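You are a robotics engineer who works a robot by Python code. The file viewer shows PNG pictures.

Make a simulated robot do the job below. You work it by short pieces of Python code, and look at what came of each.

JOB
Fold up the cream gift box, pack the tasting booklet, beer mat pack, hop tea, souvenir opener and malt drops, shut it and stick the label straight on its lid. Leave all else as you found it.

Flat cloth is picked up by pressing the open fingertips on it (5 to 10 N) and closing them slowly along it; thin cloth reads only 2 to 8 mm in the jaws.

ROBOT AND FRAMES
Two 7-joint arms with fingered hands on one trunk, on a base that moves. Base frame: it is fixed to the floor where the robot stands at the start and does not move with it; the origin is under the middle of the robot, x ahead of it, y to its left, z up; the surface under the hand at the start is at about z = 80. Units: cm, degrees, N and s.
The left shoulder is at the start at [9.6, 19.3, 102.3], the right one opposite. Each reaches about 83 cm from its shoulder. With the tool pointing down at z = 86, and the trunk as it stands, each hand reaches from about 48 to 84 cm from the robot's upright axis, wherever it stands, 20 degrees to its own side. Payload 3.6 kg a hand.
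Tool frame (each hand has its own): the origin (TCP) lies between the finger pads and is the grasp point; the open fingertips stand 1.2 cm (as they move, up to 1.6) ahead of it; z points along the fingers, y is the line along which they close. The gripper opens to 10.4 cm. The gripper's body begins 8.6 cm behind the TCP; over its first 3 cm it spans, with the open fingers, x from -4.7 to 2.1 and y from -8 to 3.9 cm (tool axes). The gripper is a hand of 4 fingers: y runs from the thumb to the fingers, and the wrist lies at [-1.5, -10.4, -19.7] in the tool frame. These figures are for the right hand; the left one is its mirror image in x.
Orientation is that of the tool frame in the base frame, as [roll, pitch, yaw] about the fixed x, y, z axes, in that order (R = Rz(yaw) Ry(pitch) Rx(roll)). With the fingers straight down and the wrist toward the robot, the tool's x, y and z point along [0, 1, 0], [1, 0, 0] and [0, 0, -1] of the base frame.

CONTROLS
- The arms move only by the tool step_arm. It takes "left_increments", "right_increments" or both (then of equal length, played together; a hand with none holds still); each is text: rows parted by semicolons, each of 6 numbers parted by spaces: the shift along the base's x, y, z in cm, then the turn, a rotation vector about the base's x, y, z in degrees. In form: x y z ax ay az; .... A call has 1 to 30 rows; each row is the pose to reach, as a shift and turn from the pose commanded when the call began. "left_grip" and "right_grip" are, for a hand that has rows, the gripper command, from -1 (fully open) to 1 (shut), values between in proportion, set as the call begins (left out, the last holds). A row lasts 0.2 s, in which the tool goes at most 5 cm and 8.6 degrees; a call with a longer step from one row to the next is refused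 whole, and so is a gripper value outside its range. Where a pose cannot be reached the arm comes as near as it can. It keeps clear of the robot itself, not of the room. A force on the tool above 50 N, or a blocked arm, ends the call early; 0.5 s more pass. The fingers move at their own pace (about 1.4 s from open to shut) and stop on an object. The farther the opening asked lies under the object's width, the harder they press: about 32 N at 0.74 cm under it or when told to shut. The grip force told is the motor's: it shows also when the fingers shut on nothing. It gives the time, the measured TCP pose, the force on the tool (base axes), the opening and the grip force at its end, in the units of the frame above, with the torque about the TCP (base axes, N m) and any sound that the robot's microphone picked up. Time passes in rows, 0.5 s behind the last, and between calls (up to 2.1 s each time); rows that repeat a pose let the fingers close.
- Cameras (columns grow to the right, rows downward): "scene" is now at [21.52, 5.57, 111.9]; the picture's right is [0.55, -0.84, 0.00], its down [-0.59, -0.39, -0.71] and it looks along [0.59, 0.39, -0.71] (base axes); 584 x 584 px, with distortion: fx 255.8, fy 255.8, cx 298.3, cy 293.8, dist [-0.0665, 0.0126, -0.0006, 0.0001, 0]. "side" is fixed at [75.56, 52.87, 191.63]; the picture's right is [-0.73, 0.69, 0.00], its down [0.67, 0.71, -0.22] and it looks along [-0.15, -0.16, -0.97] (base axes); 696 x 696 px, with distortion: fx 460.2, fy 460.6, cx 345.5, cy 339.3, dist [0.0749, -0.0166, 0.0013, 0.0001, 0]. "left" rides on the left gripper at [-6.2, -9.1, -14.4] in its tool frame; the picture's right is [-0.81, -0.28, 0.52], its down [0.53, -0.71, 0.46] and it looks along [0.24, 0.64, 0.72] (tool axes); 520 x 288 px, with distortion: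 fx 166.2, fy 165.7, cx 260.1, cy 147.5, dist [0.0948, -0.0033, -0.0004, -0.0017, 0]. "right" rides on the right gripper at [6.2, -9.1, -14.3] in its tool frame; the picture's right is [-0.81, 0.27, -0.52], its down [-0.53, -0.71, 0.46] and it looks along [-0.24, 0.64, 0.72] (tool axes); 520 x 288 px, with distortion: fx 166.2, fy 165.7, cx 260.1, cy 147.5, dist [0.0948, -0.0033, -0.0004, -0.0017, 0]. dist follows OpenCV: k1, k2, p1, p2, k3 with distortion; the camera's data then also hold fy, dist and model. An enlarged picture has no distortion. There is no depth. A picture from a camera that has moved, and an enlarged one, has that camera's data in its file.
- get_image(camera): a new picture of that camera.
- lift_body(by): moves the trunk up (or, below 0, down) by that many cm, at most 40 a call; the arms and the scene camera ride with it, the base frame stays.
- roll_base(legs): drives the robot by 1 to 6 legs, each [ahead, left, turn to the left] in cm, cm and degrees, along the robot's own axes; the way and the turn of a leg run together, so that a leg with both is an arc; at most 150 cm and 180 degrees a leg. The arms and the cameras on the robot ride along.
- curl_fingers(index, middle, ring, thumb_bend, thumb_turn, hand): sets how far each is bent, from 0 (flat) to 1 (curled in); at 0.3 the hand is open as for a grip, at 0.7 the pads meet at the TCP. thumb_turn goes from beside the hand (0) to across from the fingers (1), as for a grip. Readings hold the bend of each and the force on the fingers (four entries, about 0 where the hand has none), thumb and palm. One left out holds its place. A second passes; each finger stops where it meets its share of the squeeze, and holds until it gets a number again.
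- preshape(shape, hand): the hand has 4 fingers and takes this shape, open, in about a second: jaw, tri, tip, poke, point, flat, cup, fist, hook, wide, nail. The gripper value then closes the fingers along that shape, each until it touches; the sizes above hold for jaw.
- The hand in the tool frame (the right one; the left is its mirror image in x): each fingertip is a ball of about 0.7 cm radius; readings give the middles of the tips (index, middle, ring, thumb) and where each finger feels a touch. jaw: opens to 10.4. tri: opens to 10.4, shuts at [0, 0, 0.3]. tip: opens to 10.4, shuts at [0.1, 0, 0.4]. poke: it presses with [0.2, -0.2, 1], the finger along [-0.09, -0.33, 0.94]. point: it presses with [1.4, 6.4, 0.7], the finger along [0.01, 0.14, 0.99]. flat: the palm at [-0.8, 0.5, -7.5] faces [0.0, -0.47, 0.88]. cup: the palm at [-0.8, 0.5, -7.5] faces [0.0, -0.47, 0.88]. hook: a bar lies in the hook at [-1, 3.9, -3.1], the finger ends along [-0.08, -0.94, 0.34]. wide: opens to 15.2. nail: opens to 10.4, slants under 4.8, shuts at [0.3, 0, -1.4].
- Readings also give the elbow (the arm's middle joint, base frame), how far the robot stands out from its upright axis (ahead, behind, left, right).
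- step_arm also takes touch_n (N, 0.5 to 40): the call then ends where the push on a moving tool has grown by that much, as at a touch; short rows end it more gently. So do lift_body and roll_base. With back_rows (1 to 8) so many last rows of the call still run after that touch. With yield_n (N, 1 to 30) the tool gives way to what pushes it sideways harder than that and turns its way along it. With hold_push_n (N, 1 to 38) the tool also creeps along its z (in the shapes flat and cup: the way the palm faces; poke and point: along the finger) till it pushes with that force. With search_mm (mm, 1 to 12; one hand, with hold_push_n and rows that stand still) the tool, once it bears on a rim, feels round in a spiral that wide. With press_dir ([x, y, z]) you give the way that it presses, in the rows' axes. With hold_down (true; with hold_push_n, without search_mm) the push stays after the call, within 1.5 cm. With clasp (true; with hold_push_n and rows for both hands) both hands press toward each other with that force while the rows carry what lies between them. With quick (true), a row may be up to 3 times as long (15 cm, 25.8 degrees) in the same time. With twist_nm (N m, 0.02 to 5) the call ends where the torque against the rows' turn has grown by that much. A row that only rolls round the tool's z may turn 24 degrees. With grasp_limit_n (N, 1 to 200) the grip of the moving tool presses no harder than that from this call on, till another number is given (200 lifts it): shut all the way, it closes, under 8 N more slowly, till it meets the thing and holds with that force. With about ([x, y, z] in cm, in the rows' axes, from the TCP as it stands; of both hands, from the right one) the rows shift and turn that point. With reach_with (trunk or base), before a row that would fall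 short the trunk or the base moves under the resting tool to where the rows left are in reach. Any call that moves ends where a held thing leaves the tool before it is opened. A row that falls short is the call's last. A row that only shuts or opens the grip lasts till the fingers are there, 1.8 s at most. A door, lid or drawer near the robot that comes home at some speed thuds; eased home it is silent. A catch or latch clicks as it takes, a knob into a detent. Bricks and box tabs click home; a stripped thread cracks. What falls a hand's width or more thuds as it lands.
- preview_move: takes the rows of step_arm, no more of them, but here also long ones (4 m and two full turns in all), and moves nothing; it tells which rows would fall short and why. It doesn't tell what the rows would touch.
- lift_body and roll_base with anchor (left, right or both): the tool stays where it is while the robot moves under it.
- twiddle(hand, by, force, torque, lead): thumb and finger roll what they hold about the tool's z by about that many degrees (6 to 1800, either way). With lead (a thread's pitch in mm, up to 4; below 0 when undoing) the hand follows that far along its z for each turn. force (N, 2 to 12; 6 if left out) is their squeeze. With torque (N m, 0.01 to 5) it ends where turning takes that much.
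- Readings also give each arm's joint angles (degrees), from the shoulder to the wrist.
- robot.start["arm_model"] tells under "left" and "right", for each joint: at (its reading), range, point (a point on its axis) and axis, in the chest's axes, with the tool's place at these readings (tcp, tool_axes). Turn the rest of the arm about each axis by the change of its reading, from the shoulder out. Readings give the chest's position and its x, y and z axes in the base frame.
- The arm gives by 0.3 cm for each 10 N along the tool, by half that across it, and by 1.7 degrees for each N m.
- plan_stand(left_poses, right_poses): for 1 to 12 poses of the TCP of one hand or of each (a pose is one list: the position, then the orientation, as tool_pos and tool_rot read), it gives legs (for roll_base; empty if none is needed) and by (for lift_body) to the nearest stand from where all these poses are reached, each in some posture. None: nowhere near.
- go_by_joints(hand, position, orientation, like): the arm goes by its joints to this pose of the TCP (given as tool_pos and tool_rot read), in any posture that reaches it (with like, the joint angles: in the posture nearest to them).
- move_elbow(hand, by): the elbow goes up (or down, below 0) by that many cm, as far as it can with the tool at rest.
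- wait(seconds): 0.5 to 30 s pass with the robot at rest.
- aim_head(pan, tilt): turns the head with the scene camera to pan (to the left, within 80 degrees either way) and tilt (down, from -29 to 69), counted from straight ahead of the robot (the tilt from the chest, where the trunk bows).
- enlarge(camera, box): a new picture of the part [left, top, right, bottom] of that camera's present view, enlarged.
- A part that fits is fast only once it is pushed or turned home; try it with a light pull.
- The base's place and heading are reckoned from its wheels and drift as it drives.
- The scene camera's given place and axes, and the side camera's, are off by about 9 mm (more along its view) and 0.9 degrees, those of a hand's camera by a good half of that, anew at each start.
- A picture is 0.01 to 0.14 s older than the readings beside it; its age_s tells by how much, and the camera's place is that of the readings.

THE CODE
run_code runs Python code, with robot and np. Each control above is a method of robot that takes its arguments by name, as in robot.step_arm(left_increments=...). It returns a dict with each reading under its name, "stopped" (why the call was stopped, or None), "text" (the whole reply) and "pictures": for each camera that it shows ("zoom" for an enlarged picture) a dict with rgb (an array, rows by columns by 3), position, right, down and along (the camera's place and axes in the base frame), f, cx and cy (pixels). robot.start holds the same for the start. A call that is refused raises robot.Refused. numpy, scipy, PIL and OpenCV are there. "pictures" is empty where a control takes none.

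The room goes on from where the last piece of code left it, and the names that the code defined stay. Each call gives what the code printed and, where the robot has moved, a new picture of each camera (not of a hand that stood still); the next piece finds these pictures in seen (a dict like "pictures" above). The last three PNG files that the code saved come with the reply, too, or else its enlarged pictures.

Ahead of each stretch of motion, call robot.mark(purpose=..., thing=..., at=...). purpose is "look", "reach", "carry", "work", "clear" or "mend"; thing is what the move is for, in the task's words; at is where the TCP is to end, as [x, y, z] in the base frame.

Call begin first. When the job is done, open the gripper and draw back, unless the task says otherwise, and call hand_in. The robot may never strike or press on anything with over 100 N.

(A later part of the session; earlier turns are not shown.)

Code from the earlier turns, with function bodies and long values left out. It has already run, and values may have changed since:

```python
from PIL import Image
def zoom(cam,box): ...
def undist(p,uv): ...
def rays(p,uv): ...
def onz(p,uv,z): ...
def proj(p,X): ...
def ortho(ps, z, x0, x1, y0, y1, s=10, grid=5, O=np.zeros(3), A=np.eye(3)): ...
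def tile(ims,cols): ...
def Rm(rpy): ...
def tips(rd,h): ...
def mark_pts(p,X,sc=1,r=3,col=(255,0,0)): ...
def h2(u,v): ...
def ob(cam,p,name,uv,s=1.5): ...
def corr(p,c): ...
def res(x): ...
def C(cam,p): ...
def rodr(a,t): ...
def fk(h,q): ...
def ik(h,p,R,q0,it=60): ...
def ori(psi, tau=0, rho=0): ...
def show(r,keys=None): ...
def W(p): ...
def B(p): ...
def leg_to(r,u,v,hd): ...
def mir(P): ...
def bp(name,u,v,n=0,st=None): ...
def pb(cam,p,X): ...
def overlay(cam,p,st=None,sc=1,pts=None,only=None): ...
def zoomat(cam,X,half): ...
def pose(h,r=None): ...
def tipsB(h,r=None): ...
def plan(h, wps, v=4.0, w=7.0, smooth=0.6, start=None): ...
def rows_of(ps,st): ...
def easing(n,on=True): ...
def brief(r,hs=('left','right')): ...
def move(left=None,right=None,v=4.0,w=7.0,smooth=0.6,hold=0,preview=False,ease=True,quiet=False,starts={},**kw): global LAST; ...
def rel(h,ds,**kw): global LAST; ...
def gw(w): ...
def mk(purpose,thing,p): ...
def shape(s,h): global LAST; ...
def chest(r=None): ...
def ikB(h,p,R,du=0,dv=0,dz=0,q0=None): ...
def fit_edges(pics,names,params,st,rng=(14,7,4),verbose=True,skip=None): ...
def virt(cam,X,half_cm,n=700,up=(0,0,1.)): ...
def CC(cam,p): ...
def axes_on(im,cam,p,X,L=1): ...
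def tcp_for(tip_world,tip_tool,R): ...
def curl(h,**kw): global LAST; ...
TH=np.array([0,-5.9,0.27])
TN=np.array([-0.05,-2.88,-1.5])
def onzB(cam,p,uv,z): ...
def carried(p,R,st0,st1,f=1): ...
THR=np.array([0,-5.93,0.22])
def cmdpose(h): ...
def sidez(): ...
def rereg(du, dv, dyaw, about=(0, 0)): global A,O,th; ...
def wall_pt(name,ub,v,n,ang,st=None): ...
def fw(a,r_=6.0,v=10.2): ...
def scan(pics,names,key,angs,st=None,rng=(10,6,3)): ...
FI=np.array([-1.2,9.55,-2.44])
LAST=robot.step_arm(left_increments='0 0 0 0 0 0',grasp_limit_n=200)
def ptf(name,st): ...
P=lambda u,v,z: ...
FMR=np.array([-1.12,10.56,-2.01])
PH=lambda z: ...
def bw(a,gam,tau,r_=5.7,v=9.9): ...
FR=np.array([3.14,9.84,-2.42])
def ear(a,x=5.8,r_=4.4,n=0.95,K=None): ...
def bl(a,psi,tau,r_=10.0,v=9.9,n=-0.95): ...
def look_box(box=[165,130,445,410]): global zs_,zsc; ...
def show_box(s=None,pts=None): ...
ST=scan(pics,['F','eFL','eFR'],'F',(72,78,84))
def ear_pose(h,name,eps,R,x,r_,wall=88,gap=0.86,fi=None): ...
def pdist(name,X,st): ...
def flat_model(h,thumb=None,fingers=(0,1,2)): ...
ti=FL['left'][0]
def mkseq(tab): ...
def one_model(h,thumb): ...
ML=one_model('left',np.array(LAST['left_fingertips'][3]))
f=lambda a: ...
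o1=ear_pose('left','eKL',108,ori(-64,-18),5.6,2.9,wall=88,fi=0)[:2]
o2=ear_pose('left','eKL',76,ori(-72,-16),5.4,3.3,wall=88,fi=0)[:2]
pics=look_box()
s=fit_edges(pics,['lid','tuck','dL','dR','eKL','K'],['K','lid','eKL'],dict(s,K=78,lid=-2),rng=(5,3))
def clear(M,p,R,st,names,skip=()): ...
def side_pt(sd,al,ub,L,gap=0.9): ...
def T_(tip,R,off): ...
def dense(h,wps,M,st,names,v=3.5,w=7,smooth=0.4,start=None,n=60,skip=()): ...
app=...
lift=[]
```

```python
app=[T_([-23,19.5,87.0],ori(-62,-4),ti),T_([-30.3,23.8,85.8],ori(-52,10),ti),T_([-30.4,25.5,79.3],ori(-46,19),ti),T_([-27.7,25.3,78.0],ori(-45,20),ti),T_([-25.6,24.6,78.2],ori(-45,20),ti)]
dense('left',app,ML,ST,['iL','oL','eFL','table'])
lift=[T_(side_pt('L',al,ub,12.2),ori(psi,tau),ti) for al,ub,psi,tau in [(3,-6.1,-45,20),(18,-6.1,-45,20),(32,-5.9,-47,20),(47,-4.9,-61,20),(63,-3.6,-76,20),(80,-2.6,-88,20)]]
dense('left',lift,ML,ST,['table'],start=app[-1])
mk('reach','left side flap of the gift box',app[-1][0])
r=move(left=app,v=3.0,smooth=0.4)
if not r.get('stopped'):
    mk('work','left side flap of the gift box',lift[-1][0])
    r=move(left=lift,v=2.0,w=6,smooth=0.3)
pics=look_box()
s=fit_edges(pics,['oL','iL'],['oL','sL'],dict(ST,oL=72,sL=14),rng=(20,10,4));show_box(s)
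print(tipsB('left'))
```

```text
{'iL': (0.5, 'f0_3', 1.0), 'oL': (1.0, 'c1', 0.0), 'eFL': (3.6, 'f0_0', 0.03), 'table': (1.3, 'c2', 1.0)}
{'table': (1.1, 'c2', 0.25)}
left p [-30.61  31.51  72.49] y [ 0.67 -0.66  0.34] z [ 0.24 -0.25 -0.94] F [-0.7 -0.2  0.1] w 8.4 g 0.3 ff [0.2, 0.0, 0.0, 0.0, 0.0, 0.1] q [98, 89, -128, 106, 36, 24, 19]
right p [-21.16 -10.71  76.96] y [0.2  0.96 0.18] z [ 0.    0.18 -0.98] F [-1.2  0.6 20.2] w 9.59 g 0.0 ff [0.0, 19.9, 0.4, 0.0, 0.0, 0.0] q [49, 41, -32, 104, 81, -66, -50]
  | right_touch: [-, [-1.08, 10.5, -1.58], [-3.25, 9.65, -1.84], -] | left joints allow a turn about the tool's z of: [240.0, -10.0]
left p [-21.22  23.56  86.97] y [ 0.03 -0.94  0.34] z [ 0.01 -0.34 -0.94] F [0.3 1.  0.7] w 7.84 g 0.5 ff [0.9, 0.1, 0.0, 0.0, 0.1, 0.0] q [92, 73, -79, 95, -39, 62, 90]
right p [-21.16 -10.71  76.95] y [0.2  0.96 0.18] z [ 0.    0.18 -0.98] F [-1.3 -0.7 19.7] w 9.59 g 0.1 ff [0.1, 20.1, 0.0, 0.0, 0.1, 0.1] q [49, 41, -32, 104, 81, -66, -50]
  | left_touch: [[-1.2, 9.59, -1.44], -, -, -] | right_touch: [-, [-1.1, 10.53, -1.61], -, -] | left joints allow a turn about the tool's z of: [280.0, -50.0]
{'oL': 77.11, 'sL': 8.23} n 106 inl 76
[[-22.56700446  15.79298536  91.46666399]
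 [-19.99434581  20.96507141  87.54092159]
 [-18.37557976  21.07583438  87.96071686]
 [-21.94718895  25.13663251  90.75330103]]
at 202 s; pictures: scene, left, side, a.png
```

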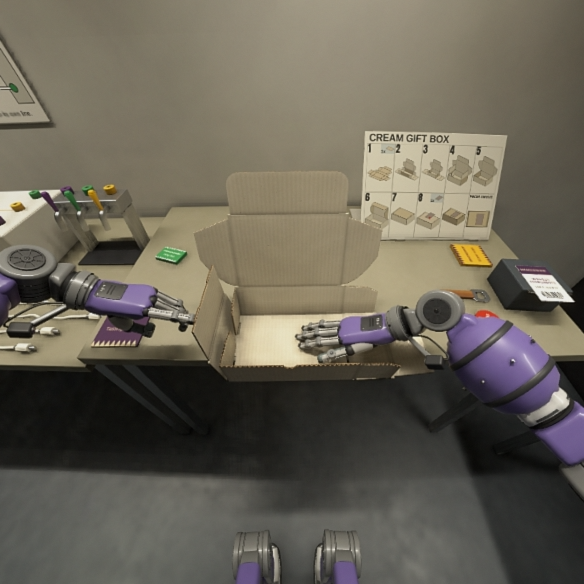

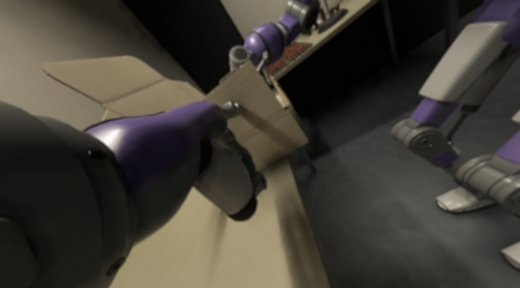

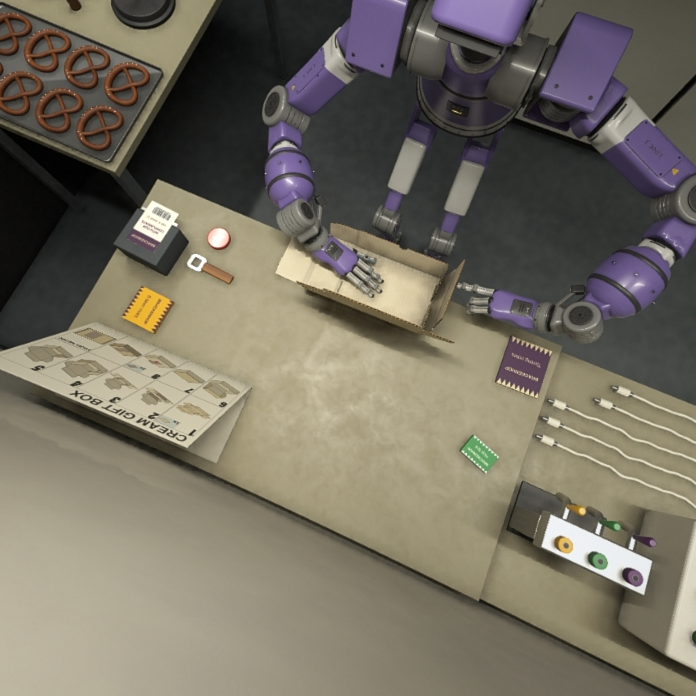

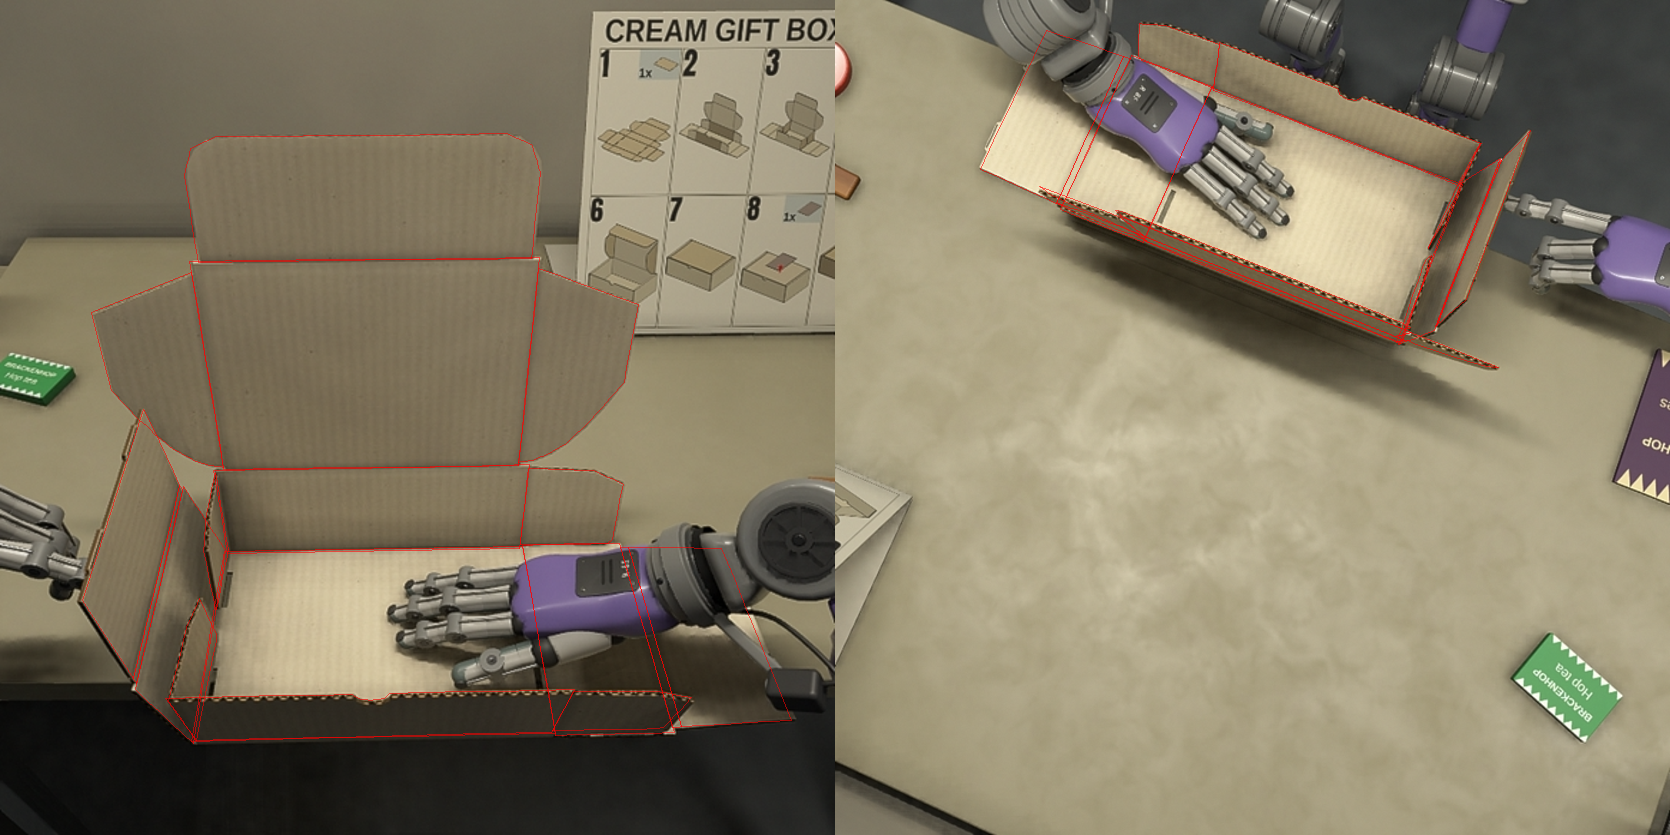

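```python
print(TH,THR,TN,FI,FR,FMR)
def jawtips(D,h='left'):
    zz=0.38+0.5*np.sin(np.pi*(D-1.5)/10.4)
    return np.array([(1.1 if h=='left' else -1.1),D/2-0.03,zz]),np.array([0,-D/2,zz-0.1])
def roll_pose(h,be,d,D,tau,ub=0.5,al=90,gap=0.9,dv=0):
    sd='L' if h=='left' else 'R';sg=1 if sd=='L' else -1
    st=dict(ST,**{'o'+sd:al,'s'+sd:be/2,'i'+sd:be/2})
    tip=bp('i'+sd,ub,sg*(20.55+d),-gap,st)+[0,sg*dv,0];R=ori(-90*sg+ST['yaw'],tau);f_,t_=jawtips(D,h)
    p=tip-R@f_
    print(be,'tip',np.round(tip,2),'thumb',np.round(p+R@t_,2),'tcp',np.round(p,2),'outer',np.round(bp('o'+sd,0,sg*16,-0.77,st)[1],2))
    return p,R
D=7.6
c1=[roll_pose('left',0,3.2,D,27,al=74,ub=-0.3),roll_pose('left',0,4.3,D,30,ub=0.3),roll_pose('left',30,5.0,D,30),roll_pose('left',60,5.3,D,27),roll_pose('left',85,5.4,D,22),roll_pose('left',102,5.4,D,17)]
r=move(left=c1,preview=True)
```

```text
[ 0.   -5.9   0.27] [ 0.   -5.93  0.22] [-0.05 -2.88 -1.5 ] [-1.2   9.55 -2.44] [ 3.14  9.84 -2.42] [-1.12 10.56 -2.01]
0 tip [-19.85  16.7   91.25] thumb [-21.02  23.48  87.9 ] tcp [-20.99  20.44  90.3 ] outer 14.44
0 tip [-19.22  13.51  93.05] thumb [-20.38  20.11  89.35] tcp [-20.35  17.2   91.91] outer 13.38
30 tip [-18.99  10.74  93.51] thumb [-20.15  17.33  89.81] tcp [-20.13  14.42  92.37] outer 13.38
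60 tip [-18.96   8.17  92.1 ] thumb [-20.13  14.95  88.75] tcp [-20.1   11.91  91.15] outer 13.38
85 tip [-18.95   6.9   89.96] thumb [-20.12  13.95  87.21] tcp [-20.09  10.71  89.34] outer 13.38
102 tip [-18.95   6.67  88.28] thumb [-20.12  13.93  86.16] tcp [-20.09  10.52  88.  ] outer 13.38
6 rows: every row is in reach
left fingertips at the last pose, as now bent (base frame): [[38.5, 34.2, 93.2], [37.5, 40.2, 88.2], [39.0, 41.0, 88.6], [34.2, 43.2, 91.7]]
at 202 s; pictures: scene, side
```

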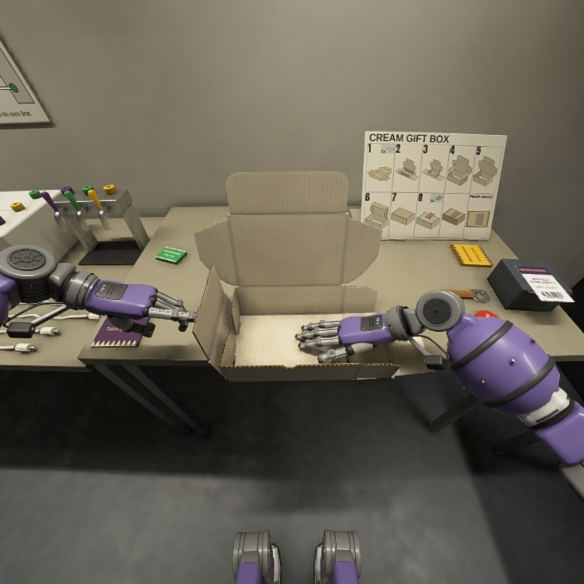

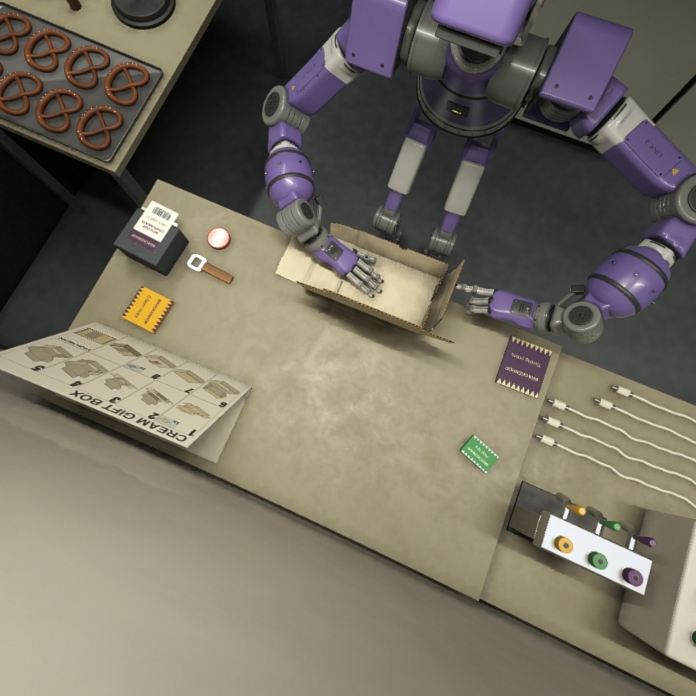

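```python
mk('work','left side wall of the gift box',c1[-1][0])
shape('jaw','left')
r=move(left=c1,v=1.6,w=6,smooth=0.3,left_grip=gw(D-1.45))
print(LAST['left_fingertips']);print(tipsB('left'))
pics=look_box()
s=fit_edges(pics,['oL','iL'],['oL','sL','iL'],dict(ST,oL=88,sL=50,iL=50),rng=(12,6,3));show_box(s)
```

```text
left jaw [[-0.67, 5.73, 0.31], [1.17, 5.87, 0.5], [2.68, 5.7, 0.1], [0.03, -5.73, 0.21]] [0.3, 0.31, 0.32, 0.33, 0.97] 9.82
left p [-20.12  10.52  88.12] y [ 0.   -0.96  0.3 ] z [ 0.01 -0.3  -0.96] F [-0.3  2.   5.1] w 6.13 g 0.0 ff [0.1, 4.1, 0.0, 0.0, 0.0, 0.0] q [99, 60, -84, 105, -54, 48, 113]
right p [-21.17 -10.7   76.96] y [0.21 0.96 0.18] z [ 0.    0.18 -0.98] F [-0.5 -0.4 20.5] w 9.59 g 0.1 ff [0.1, 19.7, 0.5, 0.0, 0.0, 0.0] q [49, 41, -32, 104, 81, -66, -50]
  | left_touch: [-, [0.92, 3.73, 1.15], -, -] | right_touch: [-, [-1.18, 10.48, -1.51], [-3.3, 9.71, -1.78], -] | left joints allow a turn about the tool's z of: [320.0, -30.0]
[[-0.61, 3.81, 0.46], [1.16, 3.8, 0.46], [2.69, 3.81, -0.04], [0.05, -3.84, 0.38]]
[[-20.71017484   6.74303052  88.80079416]
 [-18.94036157   6.76579684  88.81637229]
 [-17.41655317   6.91547854  89.31296403]
 [-20.08207646  14.07946029  86.62208106]]
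{'oL': 92.14, 'sL': 39.2, 'iL': 51.87} n 91 inl 84
at 206 s; pictures: scene, left, side, a.png
```

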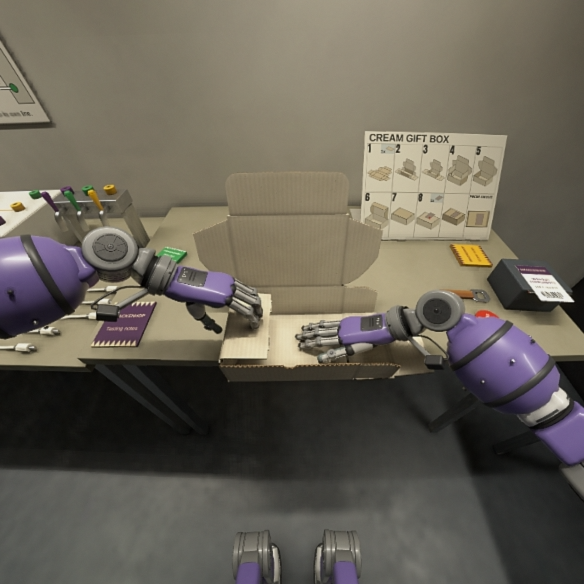

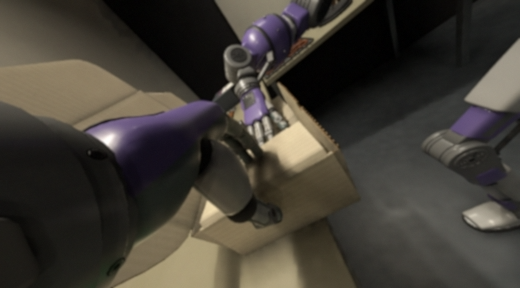

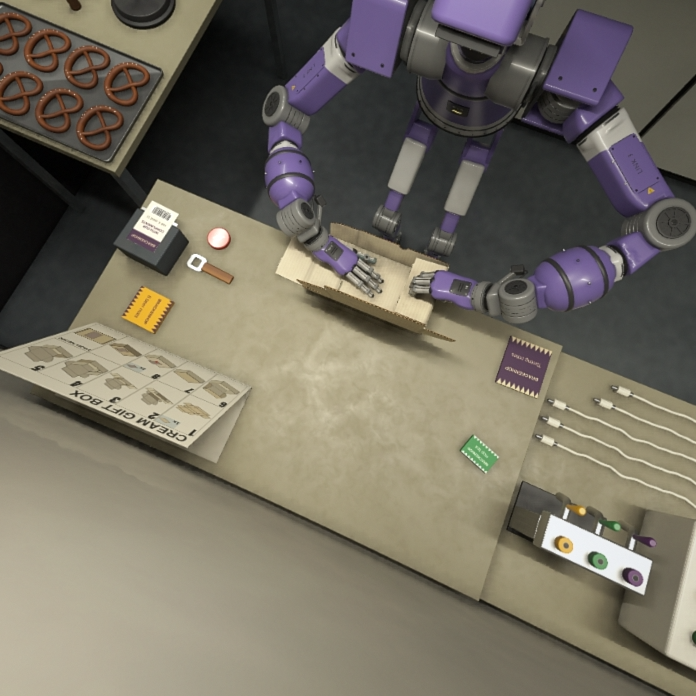

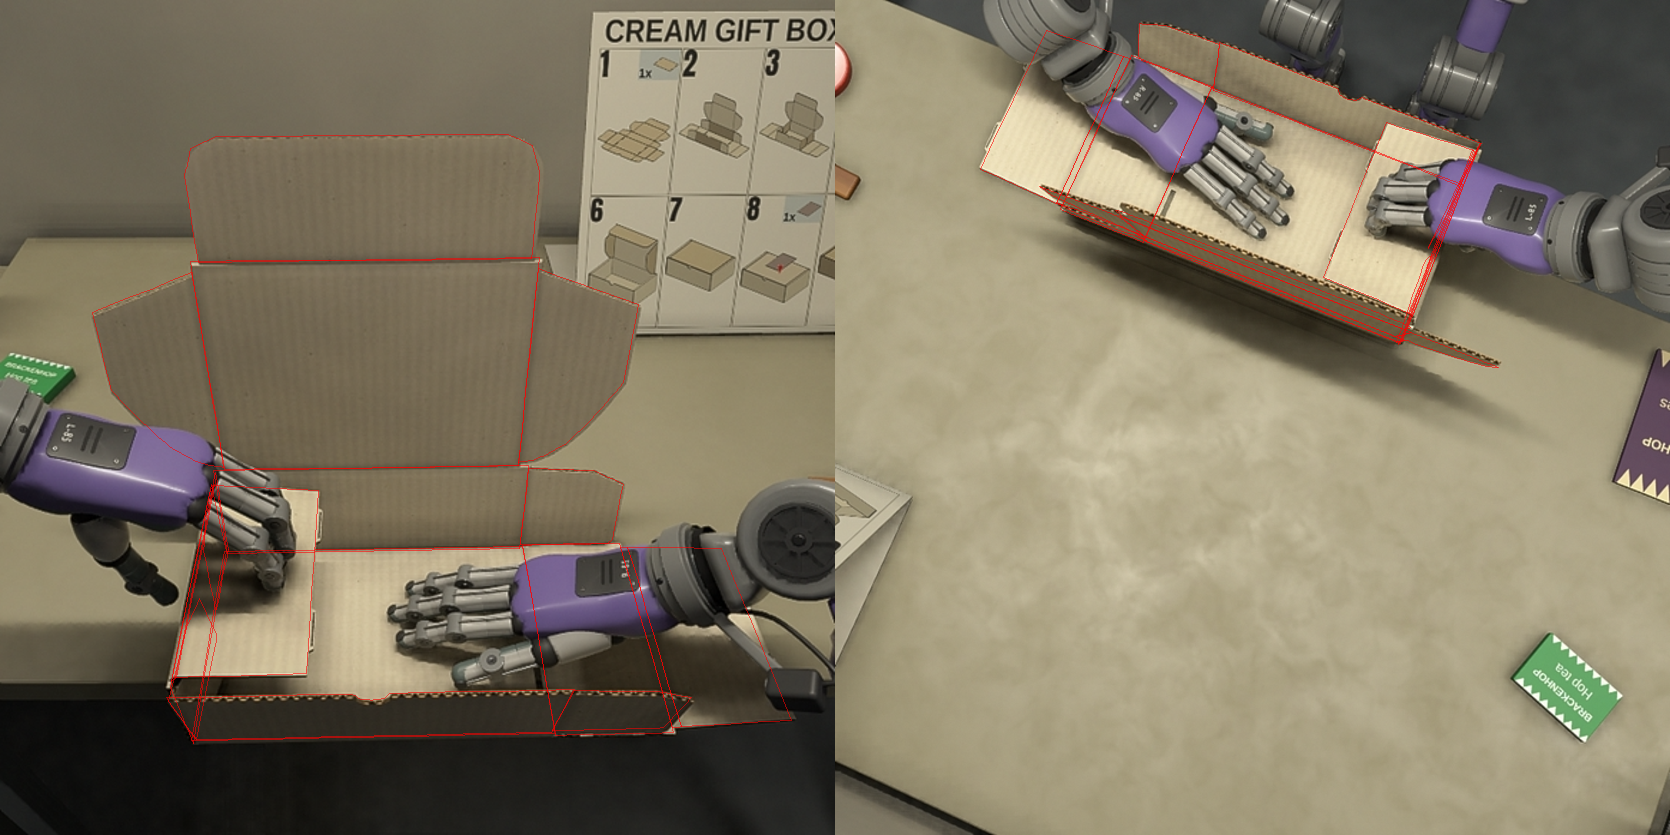

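```python
def jawtips(D,h='left'):
    return np.array([(1.1 if h=='left' else -1.1),D/2-0.03,0.45]),np.array([0,-D/2,0.37])
z1=zoom('scene',[205,295,295,385]);z2=zoom('side',[395,255,475,335]);z3=zoom('left',[180,80,380,280])
tile([Image.fromarray(z['rgb']).resize((640,640)) for z in (z1,z2,z3)],3).save('a.png')
D2,D3,D4=6.6,5.4,4.2
c2=[roll_pose('left',118,5.2,D2,13),roll_pose('left',136,5.3,D2,7)]
c3=[roll_pose('left',152,5.4,D3,3)]
c4=[roll_pose('left',165,5.5,D4,1)]
c5=[roll_pose('left',180,5.6,2.3,0)]
r=move(left=c2+c3+c4+c5,preview=True)
```

```text
118 tip [-18.95   7.08  86.81] thumb [-20.12  13.49  85.41] tcp [-20.09  10.36  86.51] outer 13.38
136 tip [-18.96   7.72  85.18] thumb [-20.12  14.24  84.46] tcp [-20.09  11.01  85.23] outer 13.38
152 tip [-18.97   8.69  83.94] thumb [-20.12  14.05  83.74] tcp [-20.1   11.37  84.25] outer 13.38
165 tip [-18.98   9.72  83.14] thumb [-20.12  13.88  83.15] tcp [-20.1   11.79  83.55] outer 13.38
180 tip [-18.99  11.11  82.54] thumb [-20.12  13.37  82.62] tcp [-20.1   12.22  82.99] outer 13.38
4 rows: every row is in reach
left fingertips at the last pose, as now bent (base frame): [[35.8, 40.1, 82.3], [37.4, 40.8, 82.3], [38.8, 41.4, 82.7], [33.2, 47.3, 82.4]]
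at 206 s; pictures: scene, side, a.png
```

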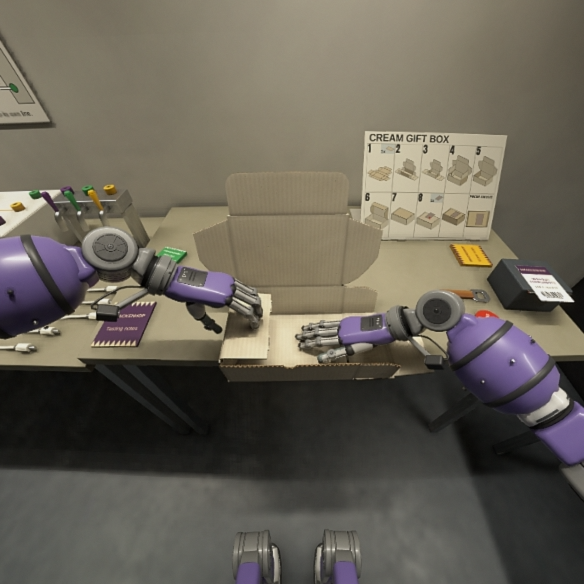

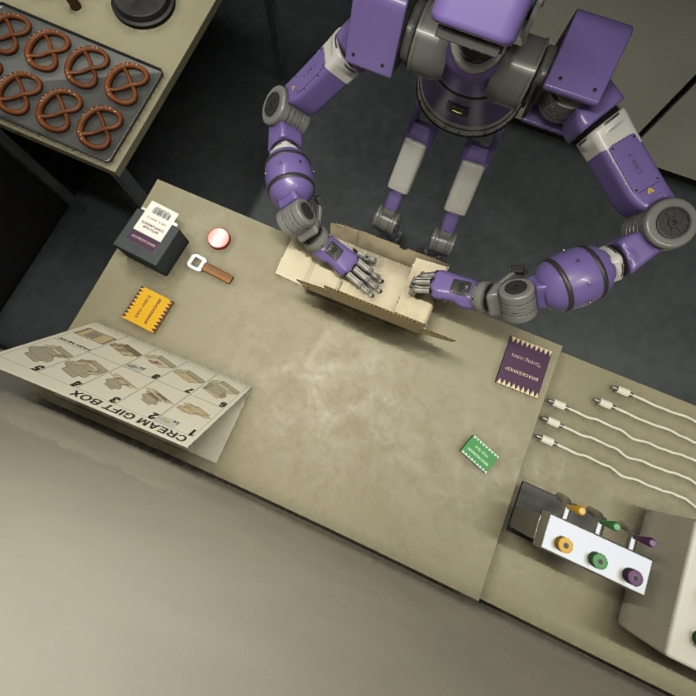

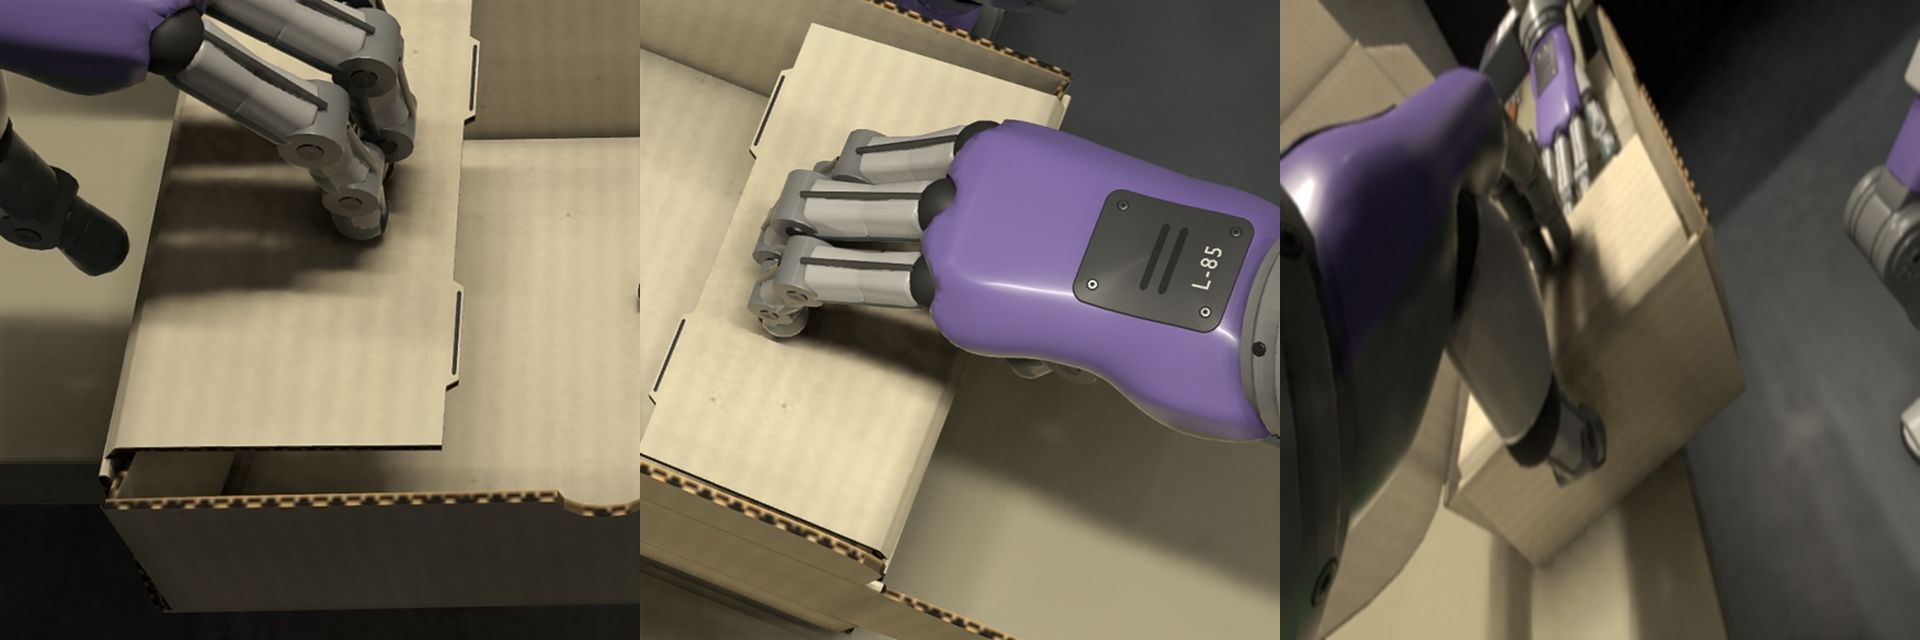

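```python
mk('work','left inner wall of the gift box',c5[-1][0])
for c,D_ in ((c2,D2),(c3,D3),(c4,D4)):
    r=move(left=c,v=1.3,w=6,smooth=0.3,left_grip=gw(D_-1.45))
    print(np.round(tipsB('left'),2).tolist(),[k for k in r if 'sound' in k], r.get('sounds'))
    if r.get('stopped') or np.linalg.norm(r['left_force'])>16: break
pics=look_box()
s=fit_edges(pics,['oL','iL'],['oL','sL','iL'],dict(ST,oL=87,sL=80,iL=80),rng=(12,6,3));show_box(s)
print(r['text'])
```

```text
left p [-20.01  10.58  87.15] y [ 0.01 -0.99  0.17] z [ 0.02 -0.17 -0.99] F [-3.3  0.4 41. ] w 5.57 g 0.0 ff [8.8, 29.7, 0.1, 0.0, 0.0, 0.0] q [105, 58, -90, 106, -62, 48, 122]
right p [-21.17 -10.93  76.97] y [0.21 0.96 0.18] z [ 0.    0.18 -0.98] F [ 0.6  0.4 18.3] w 9.59 g 0.0 ff [0.0, 18.8, 0.8, 0.0, 0.1, 0.0] q [49, 41, -32, 104, 81, -66, -49]
  | left_touch: [[-0.89, 3.65, 1.07], [0.75, 3.3, 0.97], -, -] | right_touch: [-, [-1.22, 10.58, -1.59], [-3.27, 9.59, -1.76], -] | left joints allow a turn about the tool's z of: [320.0, -20.0]
[[-20.51, 7.04, 87.32], [-18.98, 7.29, 87.69], [-17.26, 7.38, 87.72], [-20.06, 13.98, 86.24]] [] None
{'oL': 89.61, 'sL': 56.63, 'iL': 91.27} n 49 inl 35
time_s: 207.1
left_tool_pos: [35.54, 42.36, 87.15]
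left_tool_rot: [170.3, -0.8, 24.3]
left_force: [-3.2, -1.0, 41.0]
left_wrist_torque: [-1.24, -0.73, -0.11]
left_gripper_width: 5.57
left_grasp_force: 0.0
left_shape: jaw
left_bend: [0.48, 0.5, 0.5, 0.49, 1.0]
left_finger forces: [8.8, 29.7, 0.1, 0.0, 0.0, 0.0]
left_fingertips: [[-0.55, 3.51, 0.42], [0.99, 3.35, 0.04], [2.71, 3.29, 0.02], [-0.02, -3.5, 0.32]]
left_touch: [[-0.89, 3.65, 1.07], [0.75, 3.3, 0.97], -, -]
left_joint angles: [105.3, 58.2, -90.5, 106.5, -62.4, 47.7, 121.7]
left_elbow: [4.46, 65.52, 110.29]
right_tool_pos: [43.04, 22.16, 76.97]
right_tool_rot: [169.9, -2.0, -168.4]
right_force: [0.4, 0.6, 18.3]
right_still pressing with: 20
right_wrist_torque: [1.97, 0.13, -0.02]
right_gripper_width: 9.59
right_grasp_force: 0.0
right_shape: flat
right_bend: [0.0, 0.0, 0.0, 0.32, 0.0]
right_finger forces: [0.0, 18.8, 0.8, 0.0, 0.1, 0.0]
right_fingertips: [[1.19, 9.63, -2.53], [-1.13, 10.58, -1.96], [-3.26, 9.91, -2.41], [4.12, 5.63, -4.73]]
right_touch: [-, [-1.22, 10.58, -1.59], [-3.27, 9.59, -1.76], -]
right_joint angles: [49.3, 40.7, -31.8, 103.8, 80.7, -66.1, -49.4]
right_elbow: [30.64, -13.63, 92.52]
left joints allow a turn about the tool's z of: [320.0, -20.0]
trunk travel left (down, up): [-38.2, 15.4]
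robot x, y, heading: [-1.09, 14.8, 23.6]
stands out: [51.4, 26.6, 50.8, 46.3]
chest position: [3.47, 16.64, 115.96]
chest axes: [[0.7996, 0.3459, -0.4909], [-0.3969, 0.9178, 0.0003], [0.4507, 0.1946, 0.8712]]
head pan, tilt: [0.0, 48.0]
at 207 s; pictures: scene, left, side, a.png
```

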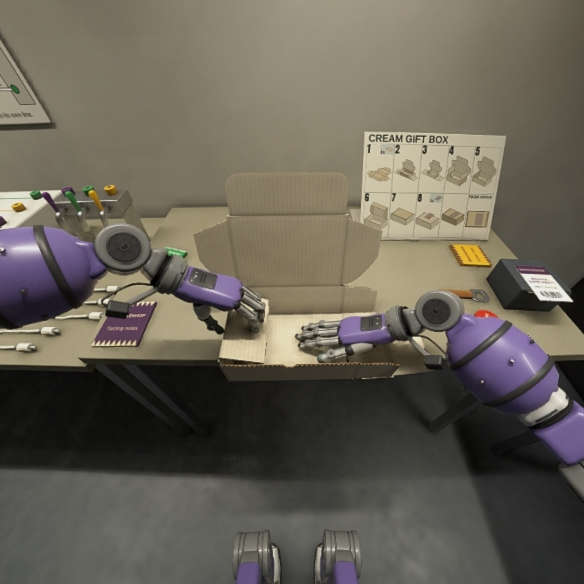

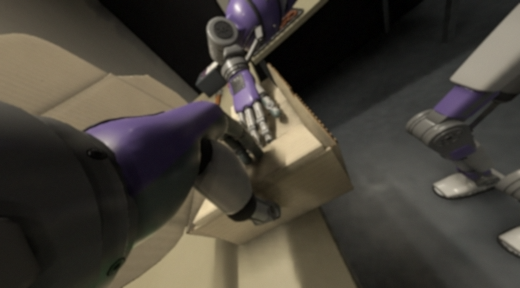

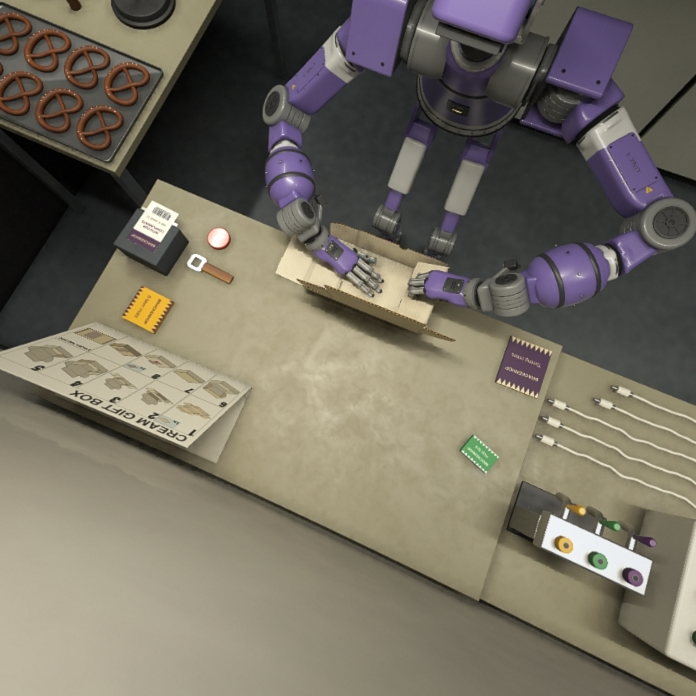

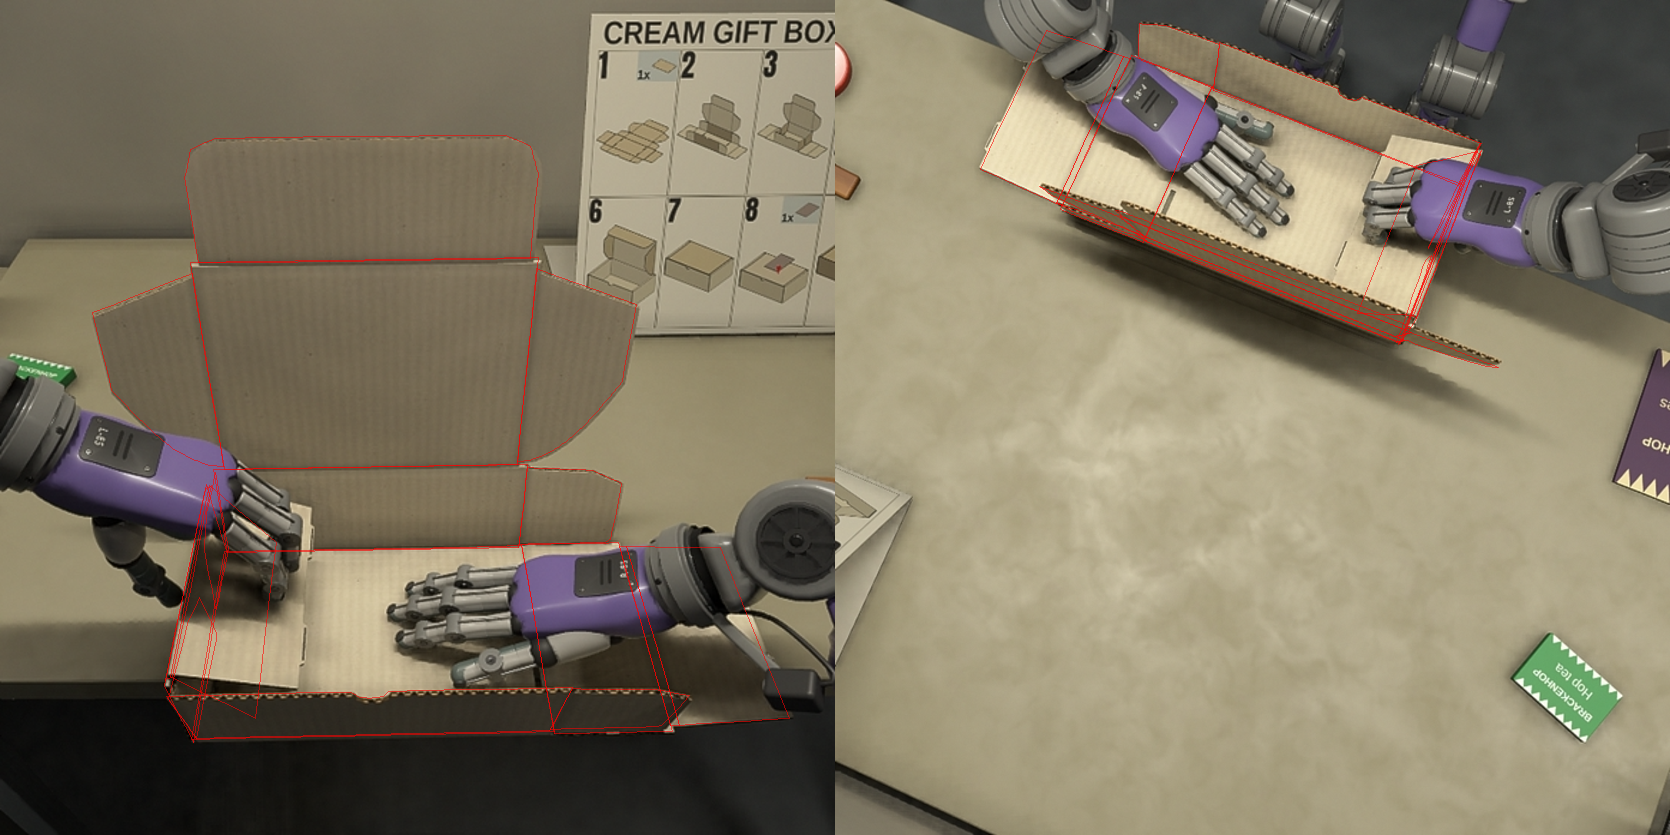

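```python
z1=zoom('scene',[210,320,280,390]);z2=zoom('side',[395,255,475,335]);z3=zoom('left',[180,80,380,280]);z4=zoom('right',[100,0,388,288]);z5=zoom('scene',[215,270,295,350]);z6=zoom('side',[400,290,460,350])
tile([Image.fromarray(z['rgb']).resize((640,640)) for z in (z1,z2,z3,z4,z5,z6)],3).save('a.png')
print(z4['rgb'].shape)
```

```text
(289, 520, 3)
at 207 s; pictures: a.png
```

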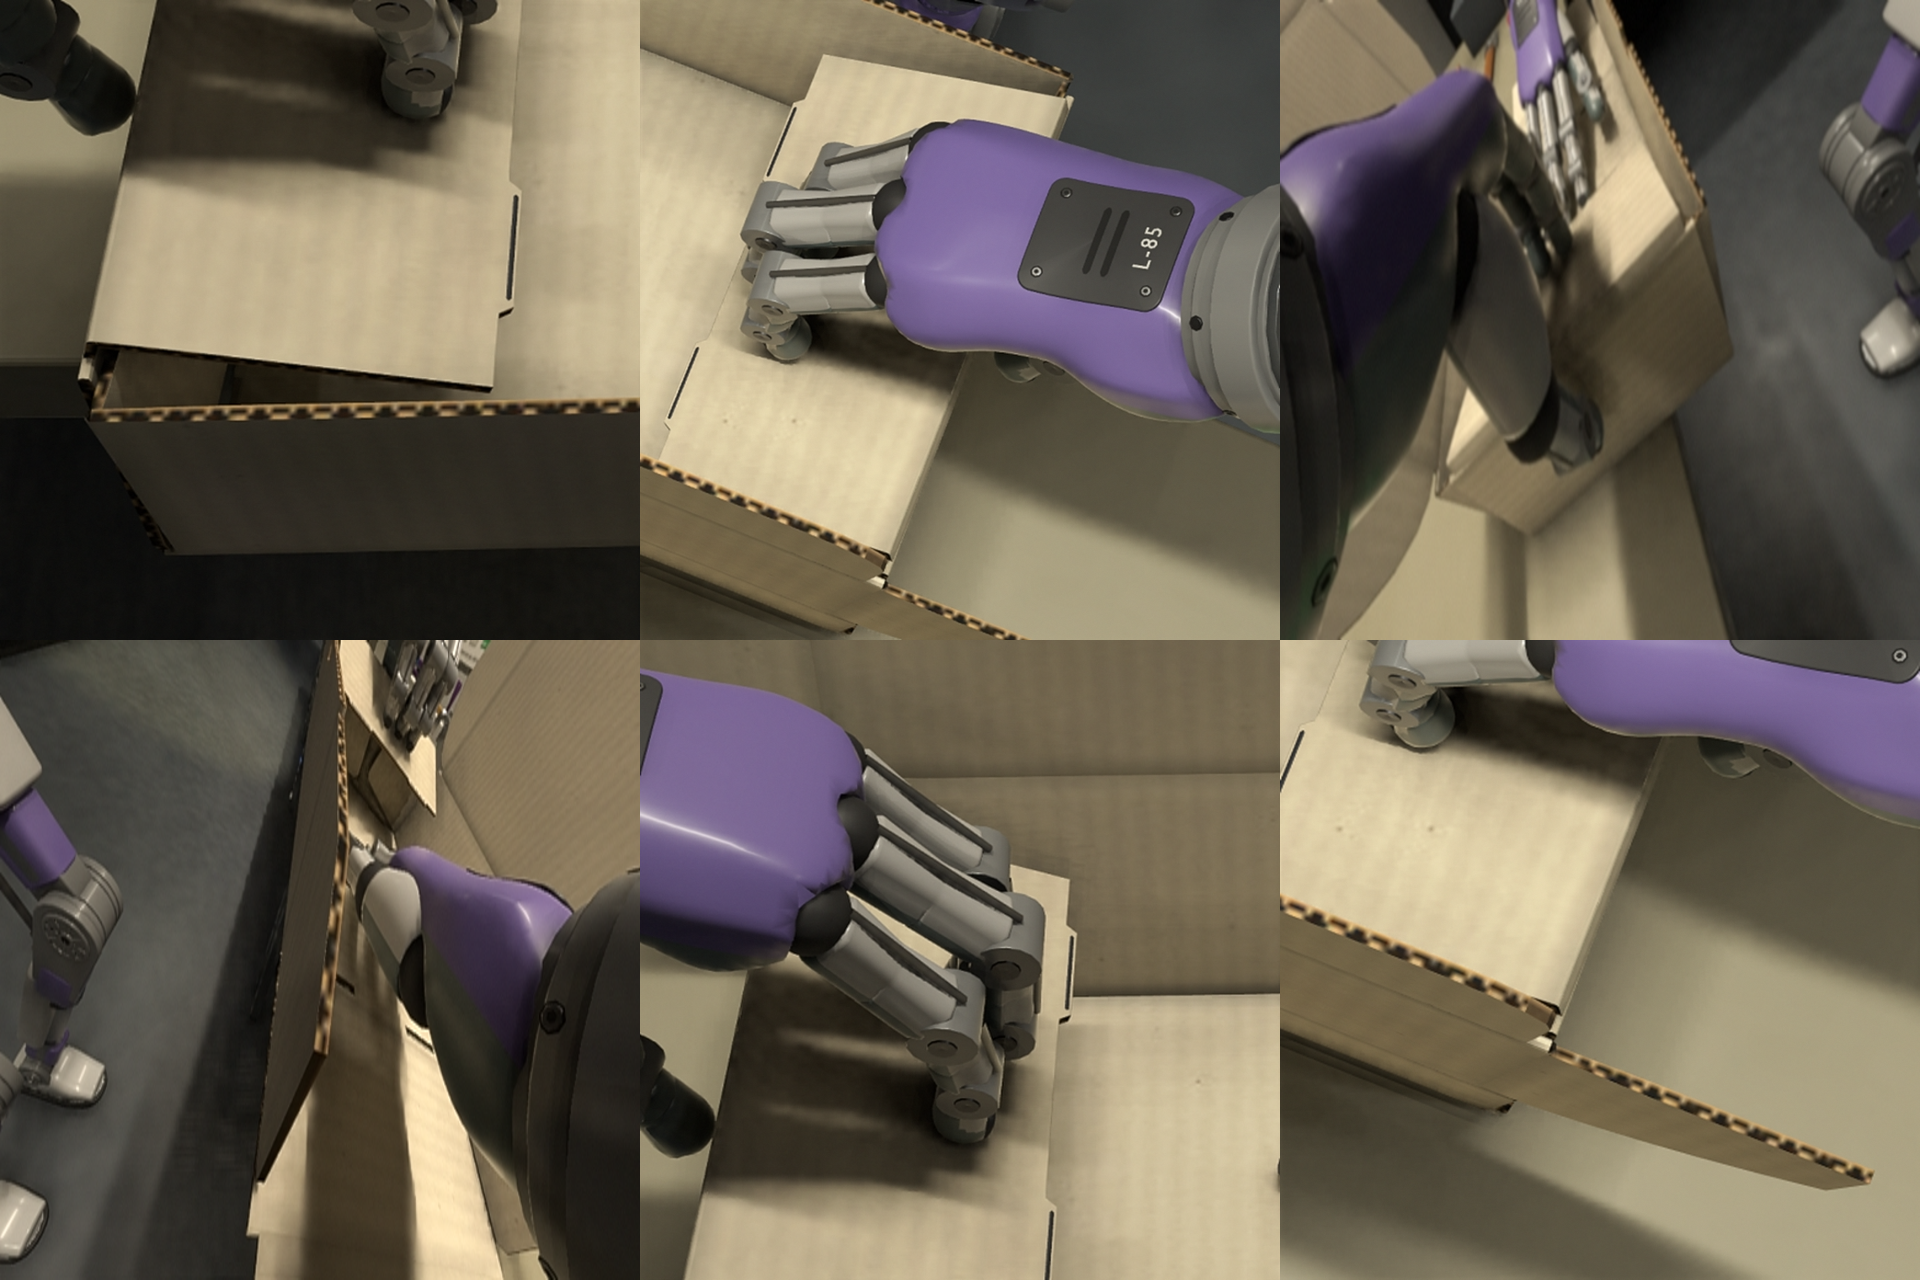

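```python
za=zoom('right',[230,10,340,110])
im=Image.fromarray(np.clip((za['rgb']/255.)**0.6*255,0,255).astype(np.uint8));im=im.resize((im.width*3,im.height*3),Image.LANCZOS);im.save('a.png')
print(za['rgb'].shape,B(za['position']))
```

```text
(289, 520, 3) [-29.4321134  -21.06181474  89.61      ]
at 207 s; pictures: a.png
```

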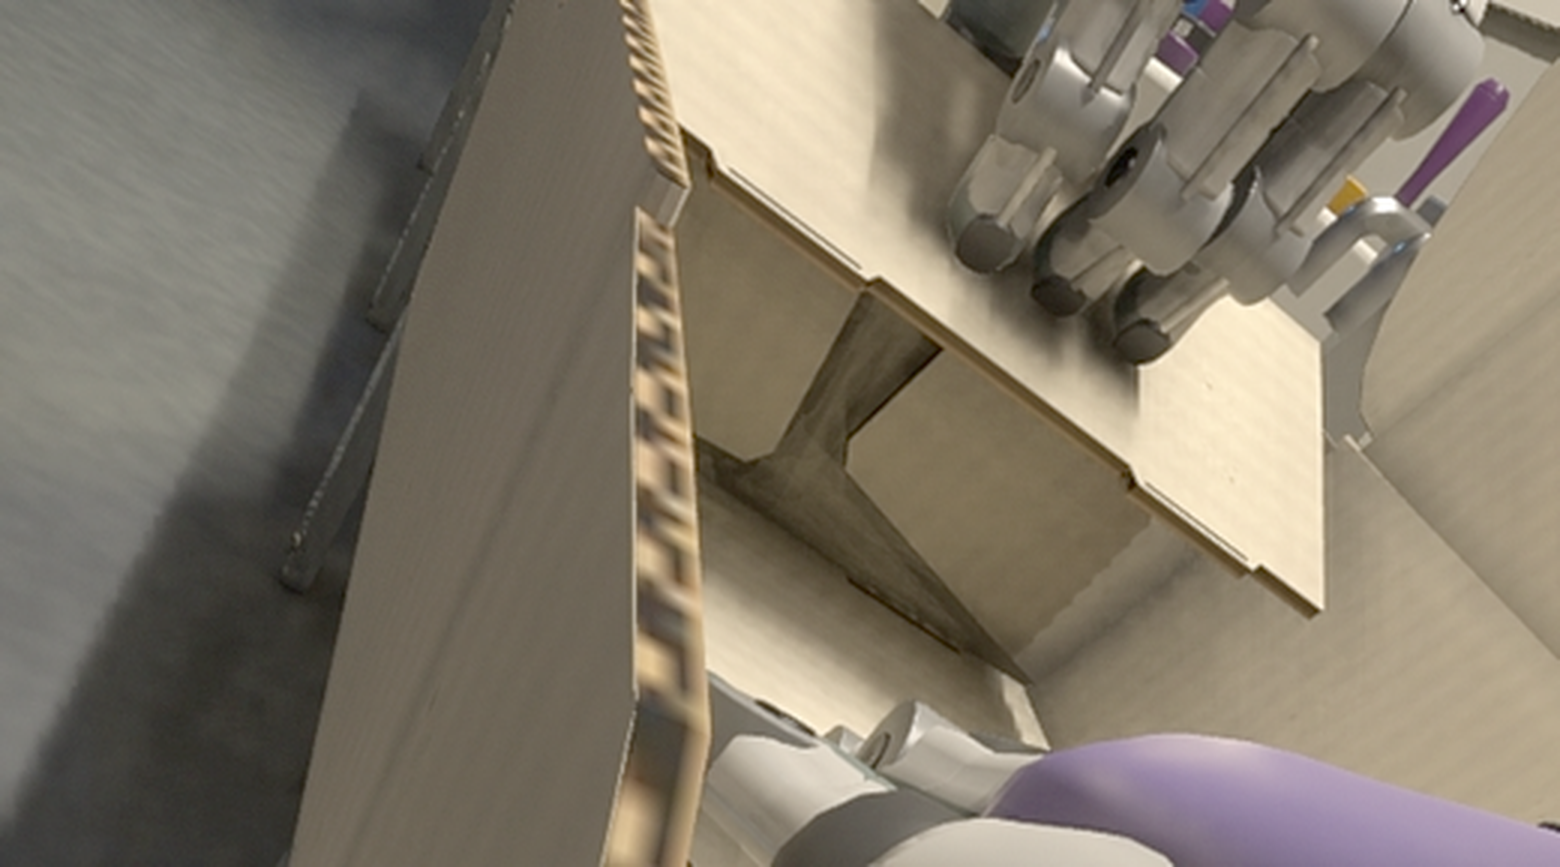

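```python
s=fit_edges(pics,['iL'],['sL','iL'],dict(ST,oL=90,sL=50,iL=58),rng=(12,6,3))
s=fit_edges(pics,['F','eFR'],['F'],s,rng=(6,3))
s=fit_edges(pics,['lid','tuck','dL','dR','eKR','K'],['K','lid'],s,rng=(5,3))
zb=dict(za,rgb=np.clip((za['rgb']/255.)**0.6*255,0,255).astype(np.uint8))
ims=[overlay('right',zb,dict(s,eKL=e,eFL=e),sc=1.8,only=['iL','eKL','eFL','base','K']) for e in (92,104)]
tile(ims,2).save('a.png')
for n,sg,w in (('eKL',1,'K'),('eFL',-1,'F')):
    for e in (92,98,104,110):
        X=np.array([bp(n,sg*15.14,16.75,0,dict(s,**{n:e}))]);print(n,e,np.round(X[0],2),np.round(pdist('iL',X,s),2))
```

```text
{'sL': 40.14, 'iL': 67.49} n 66 inl 60
{'F': 83.35} n 86 inl 71
{'K': 75.7, 'lid': 1.81} n 177 inl 117
eKL 92 [-14.65  12.24  88.54] [-0.09]
eKL 98 [-14.6   11.72  88.52] [-0.06]
eKL 104 [-14.5   11.21  88.5 ] [0.07]
eKL 110 [-14.35  10.72  88.46] [0.18]
eFL 92 [-23.28  12.15  88.06] [0.36]
eFL 98 [-23.32  11.63  88.06] [0.21]
eFL 104 [-23.42  11.12  88.05] [0.06]
eFL 110 [-23.56  10.63  88.03] [-0.07]
at 207 s; pictures: a.png
```

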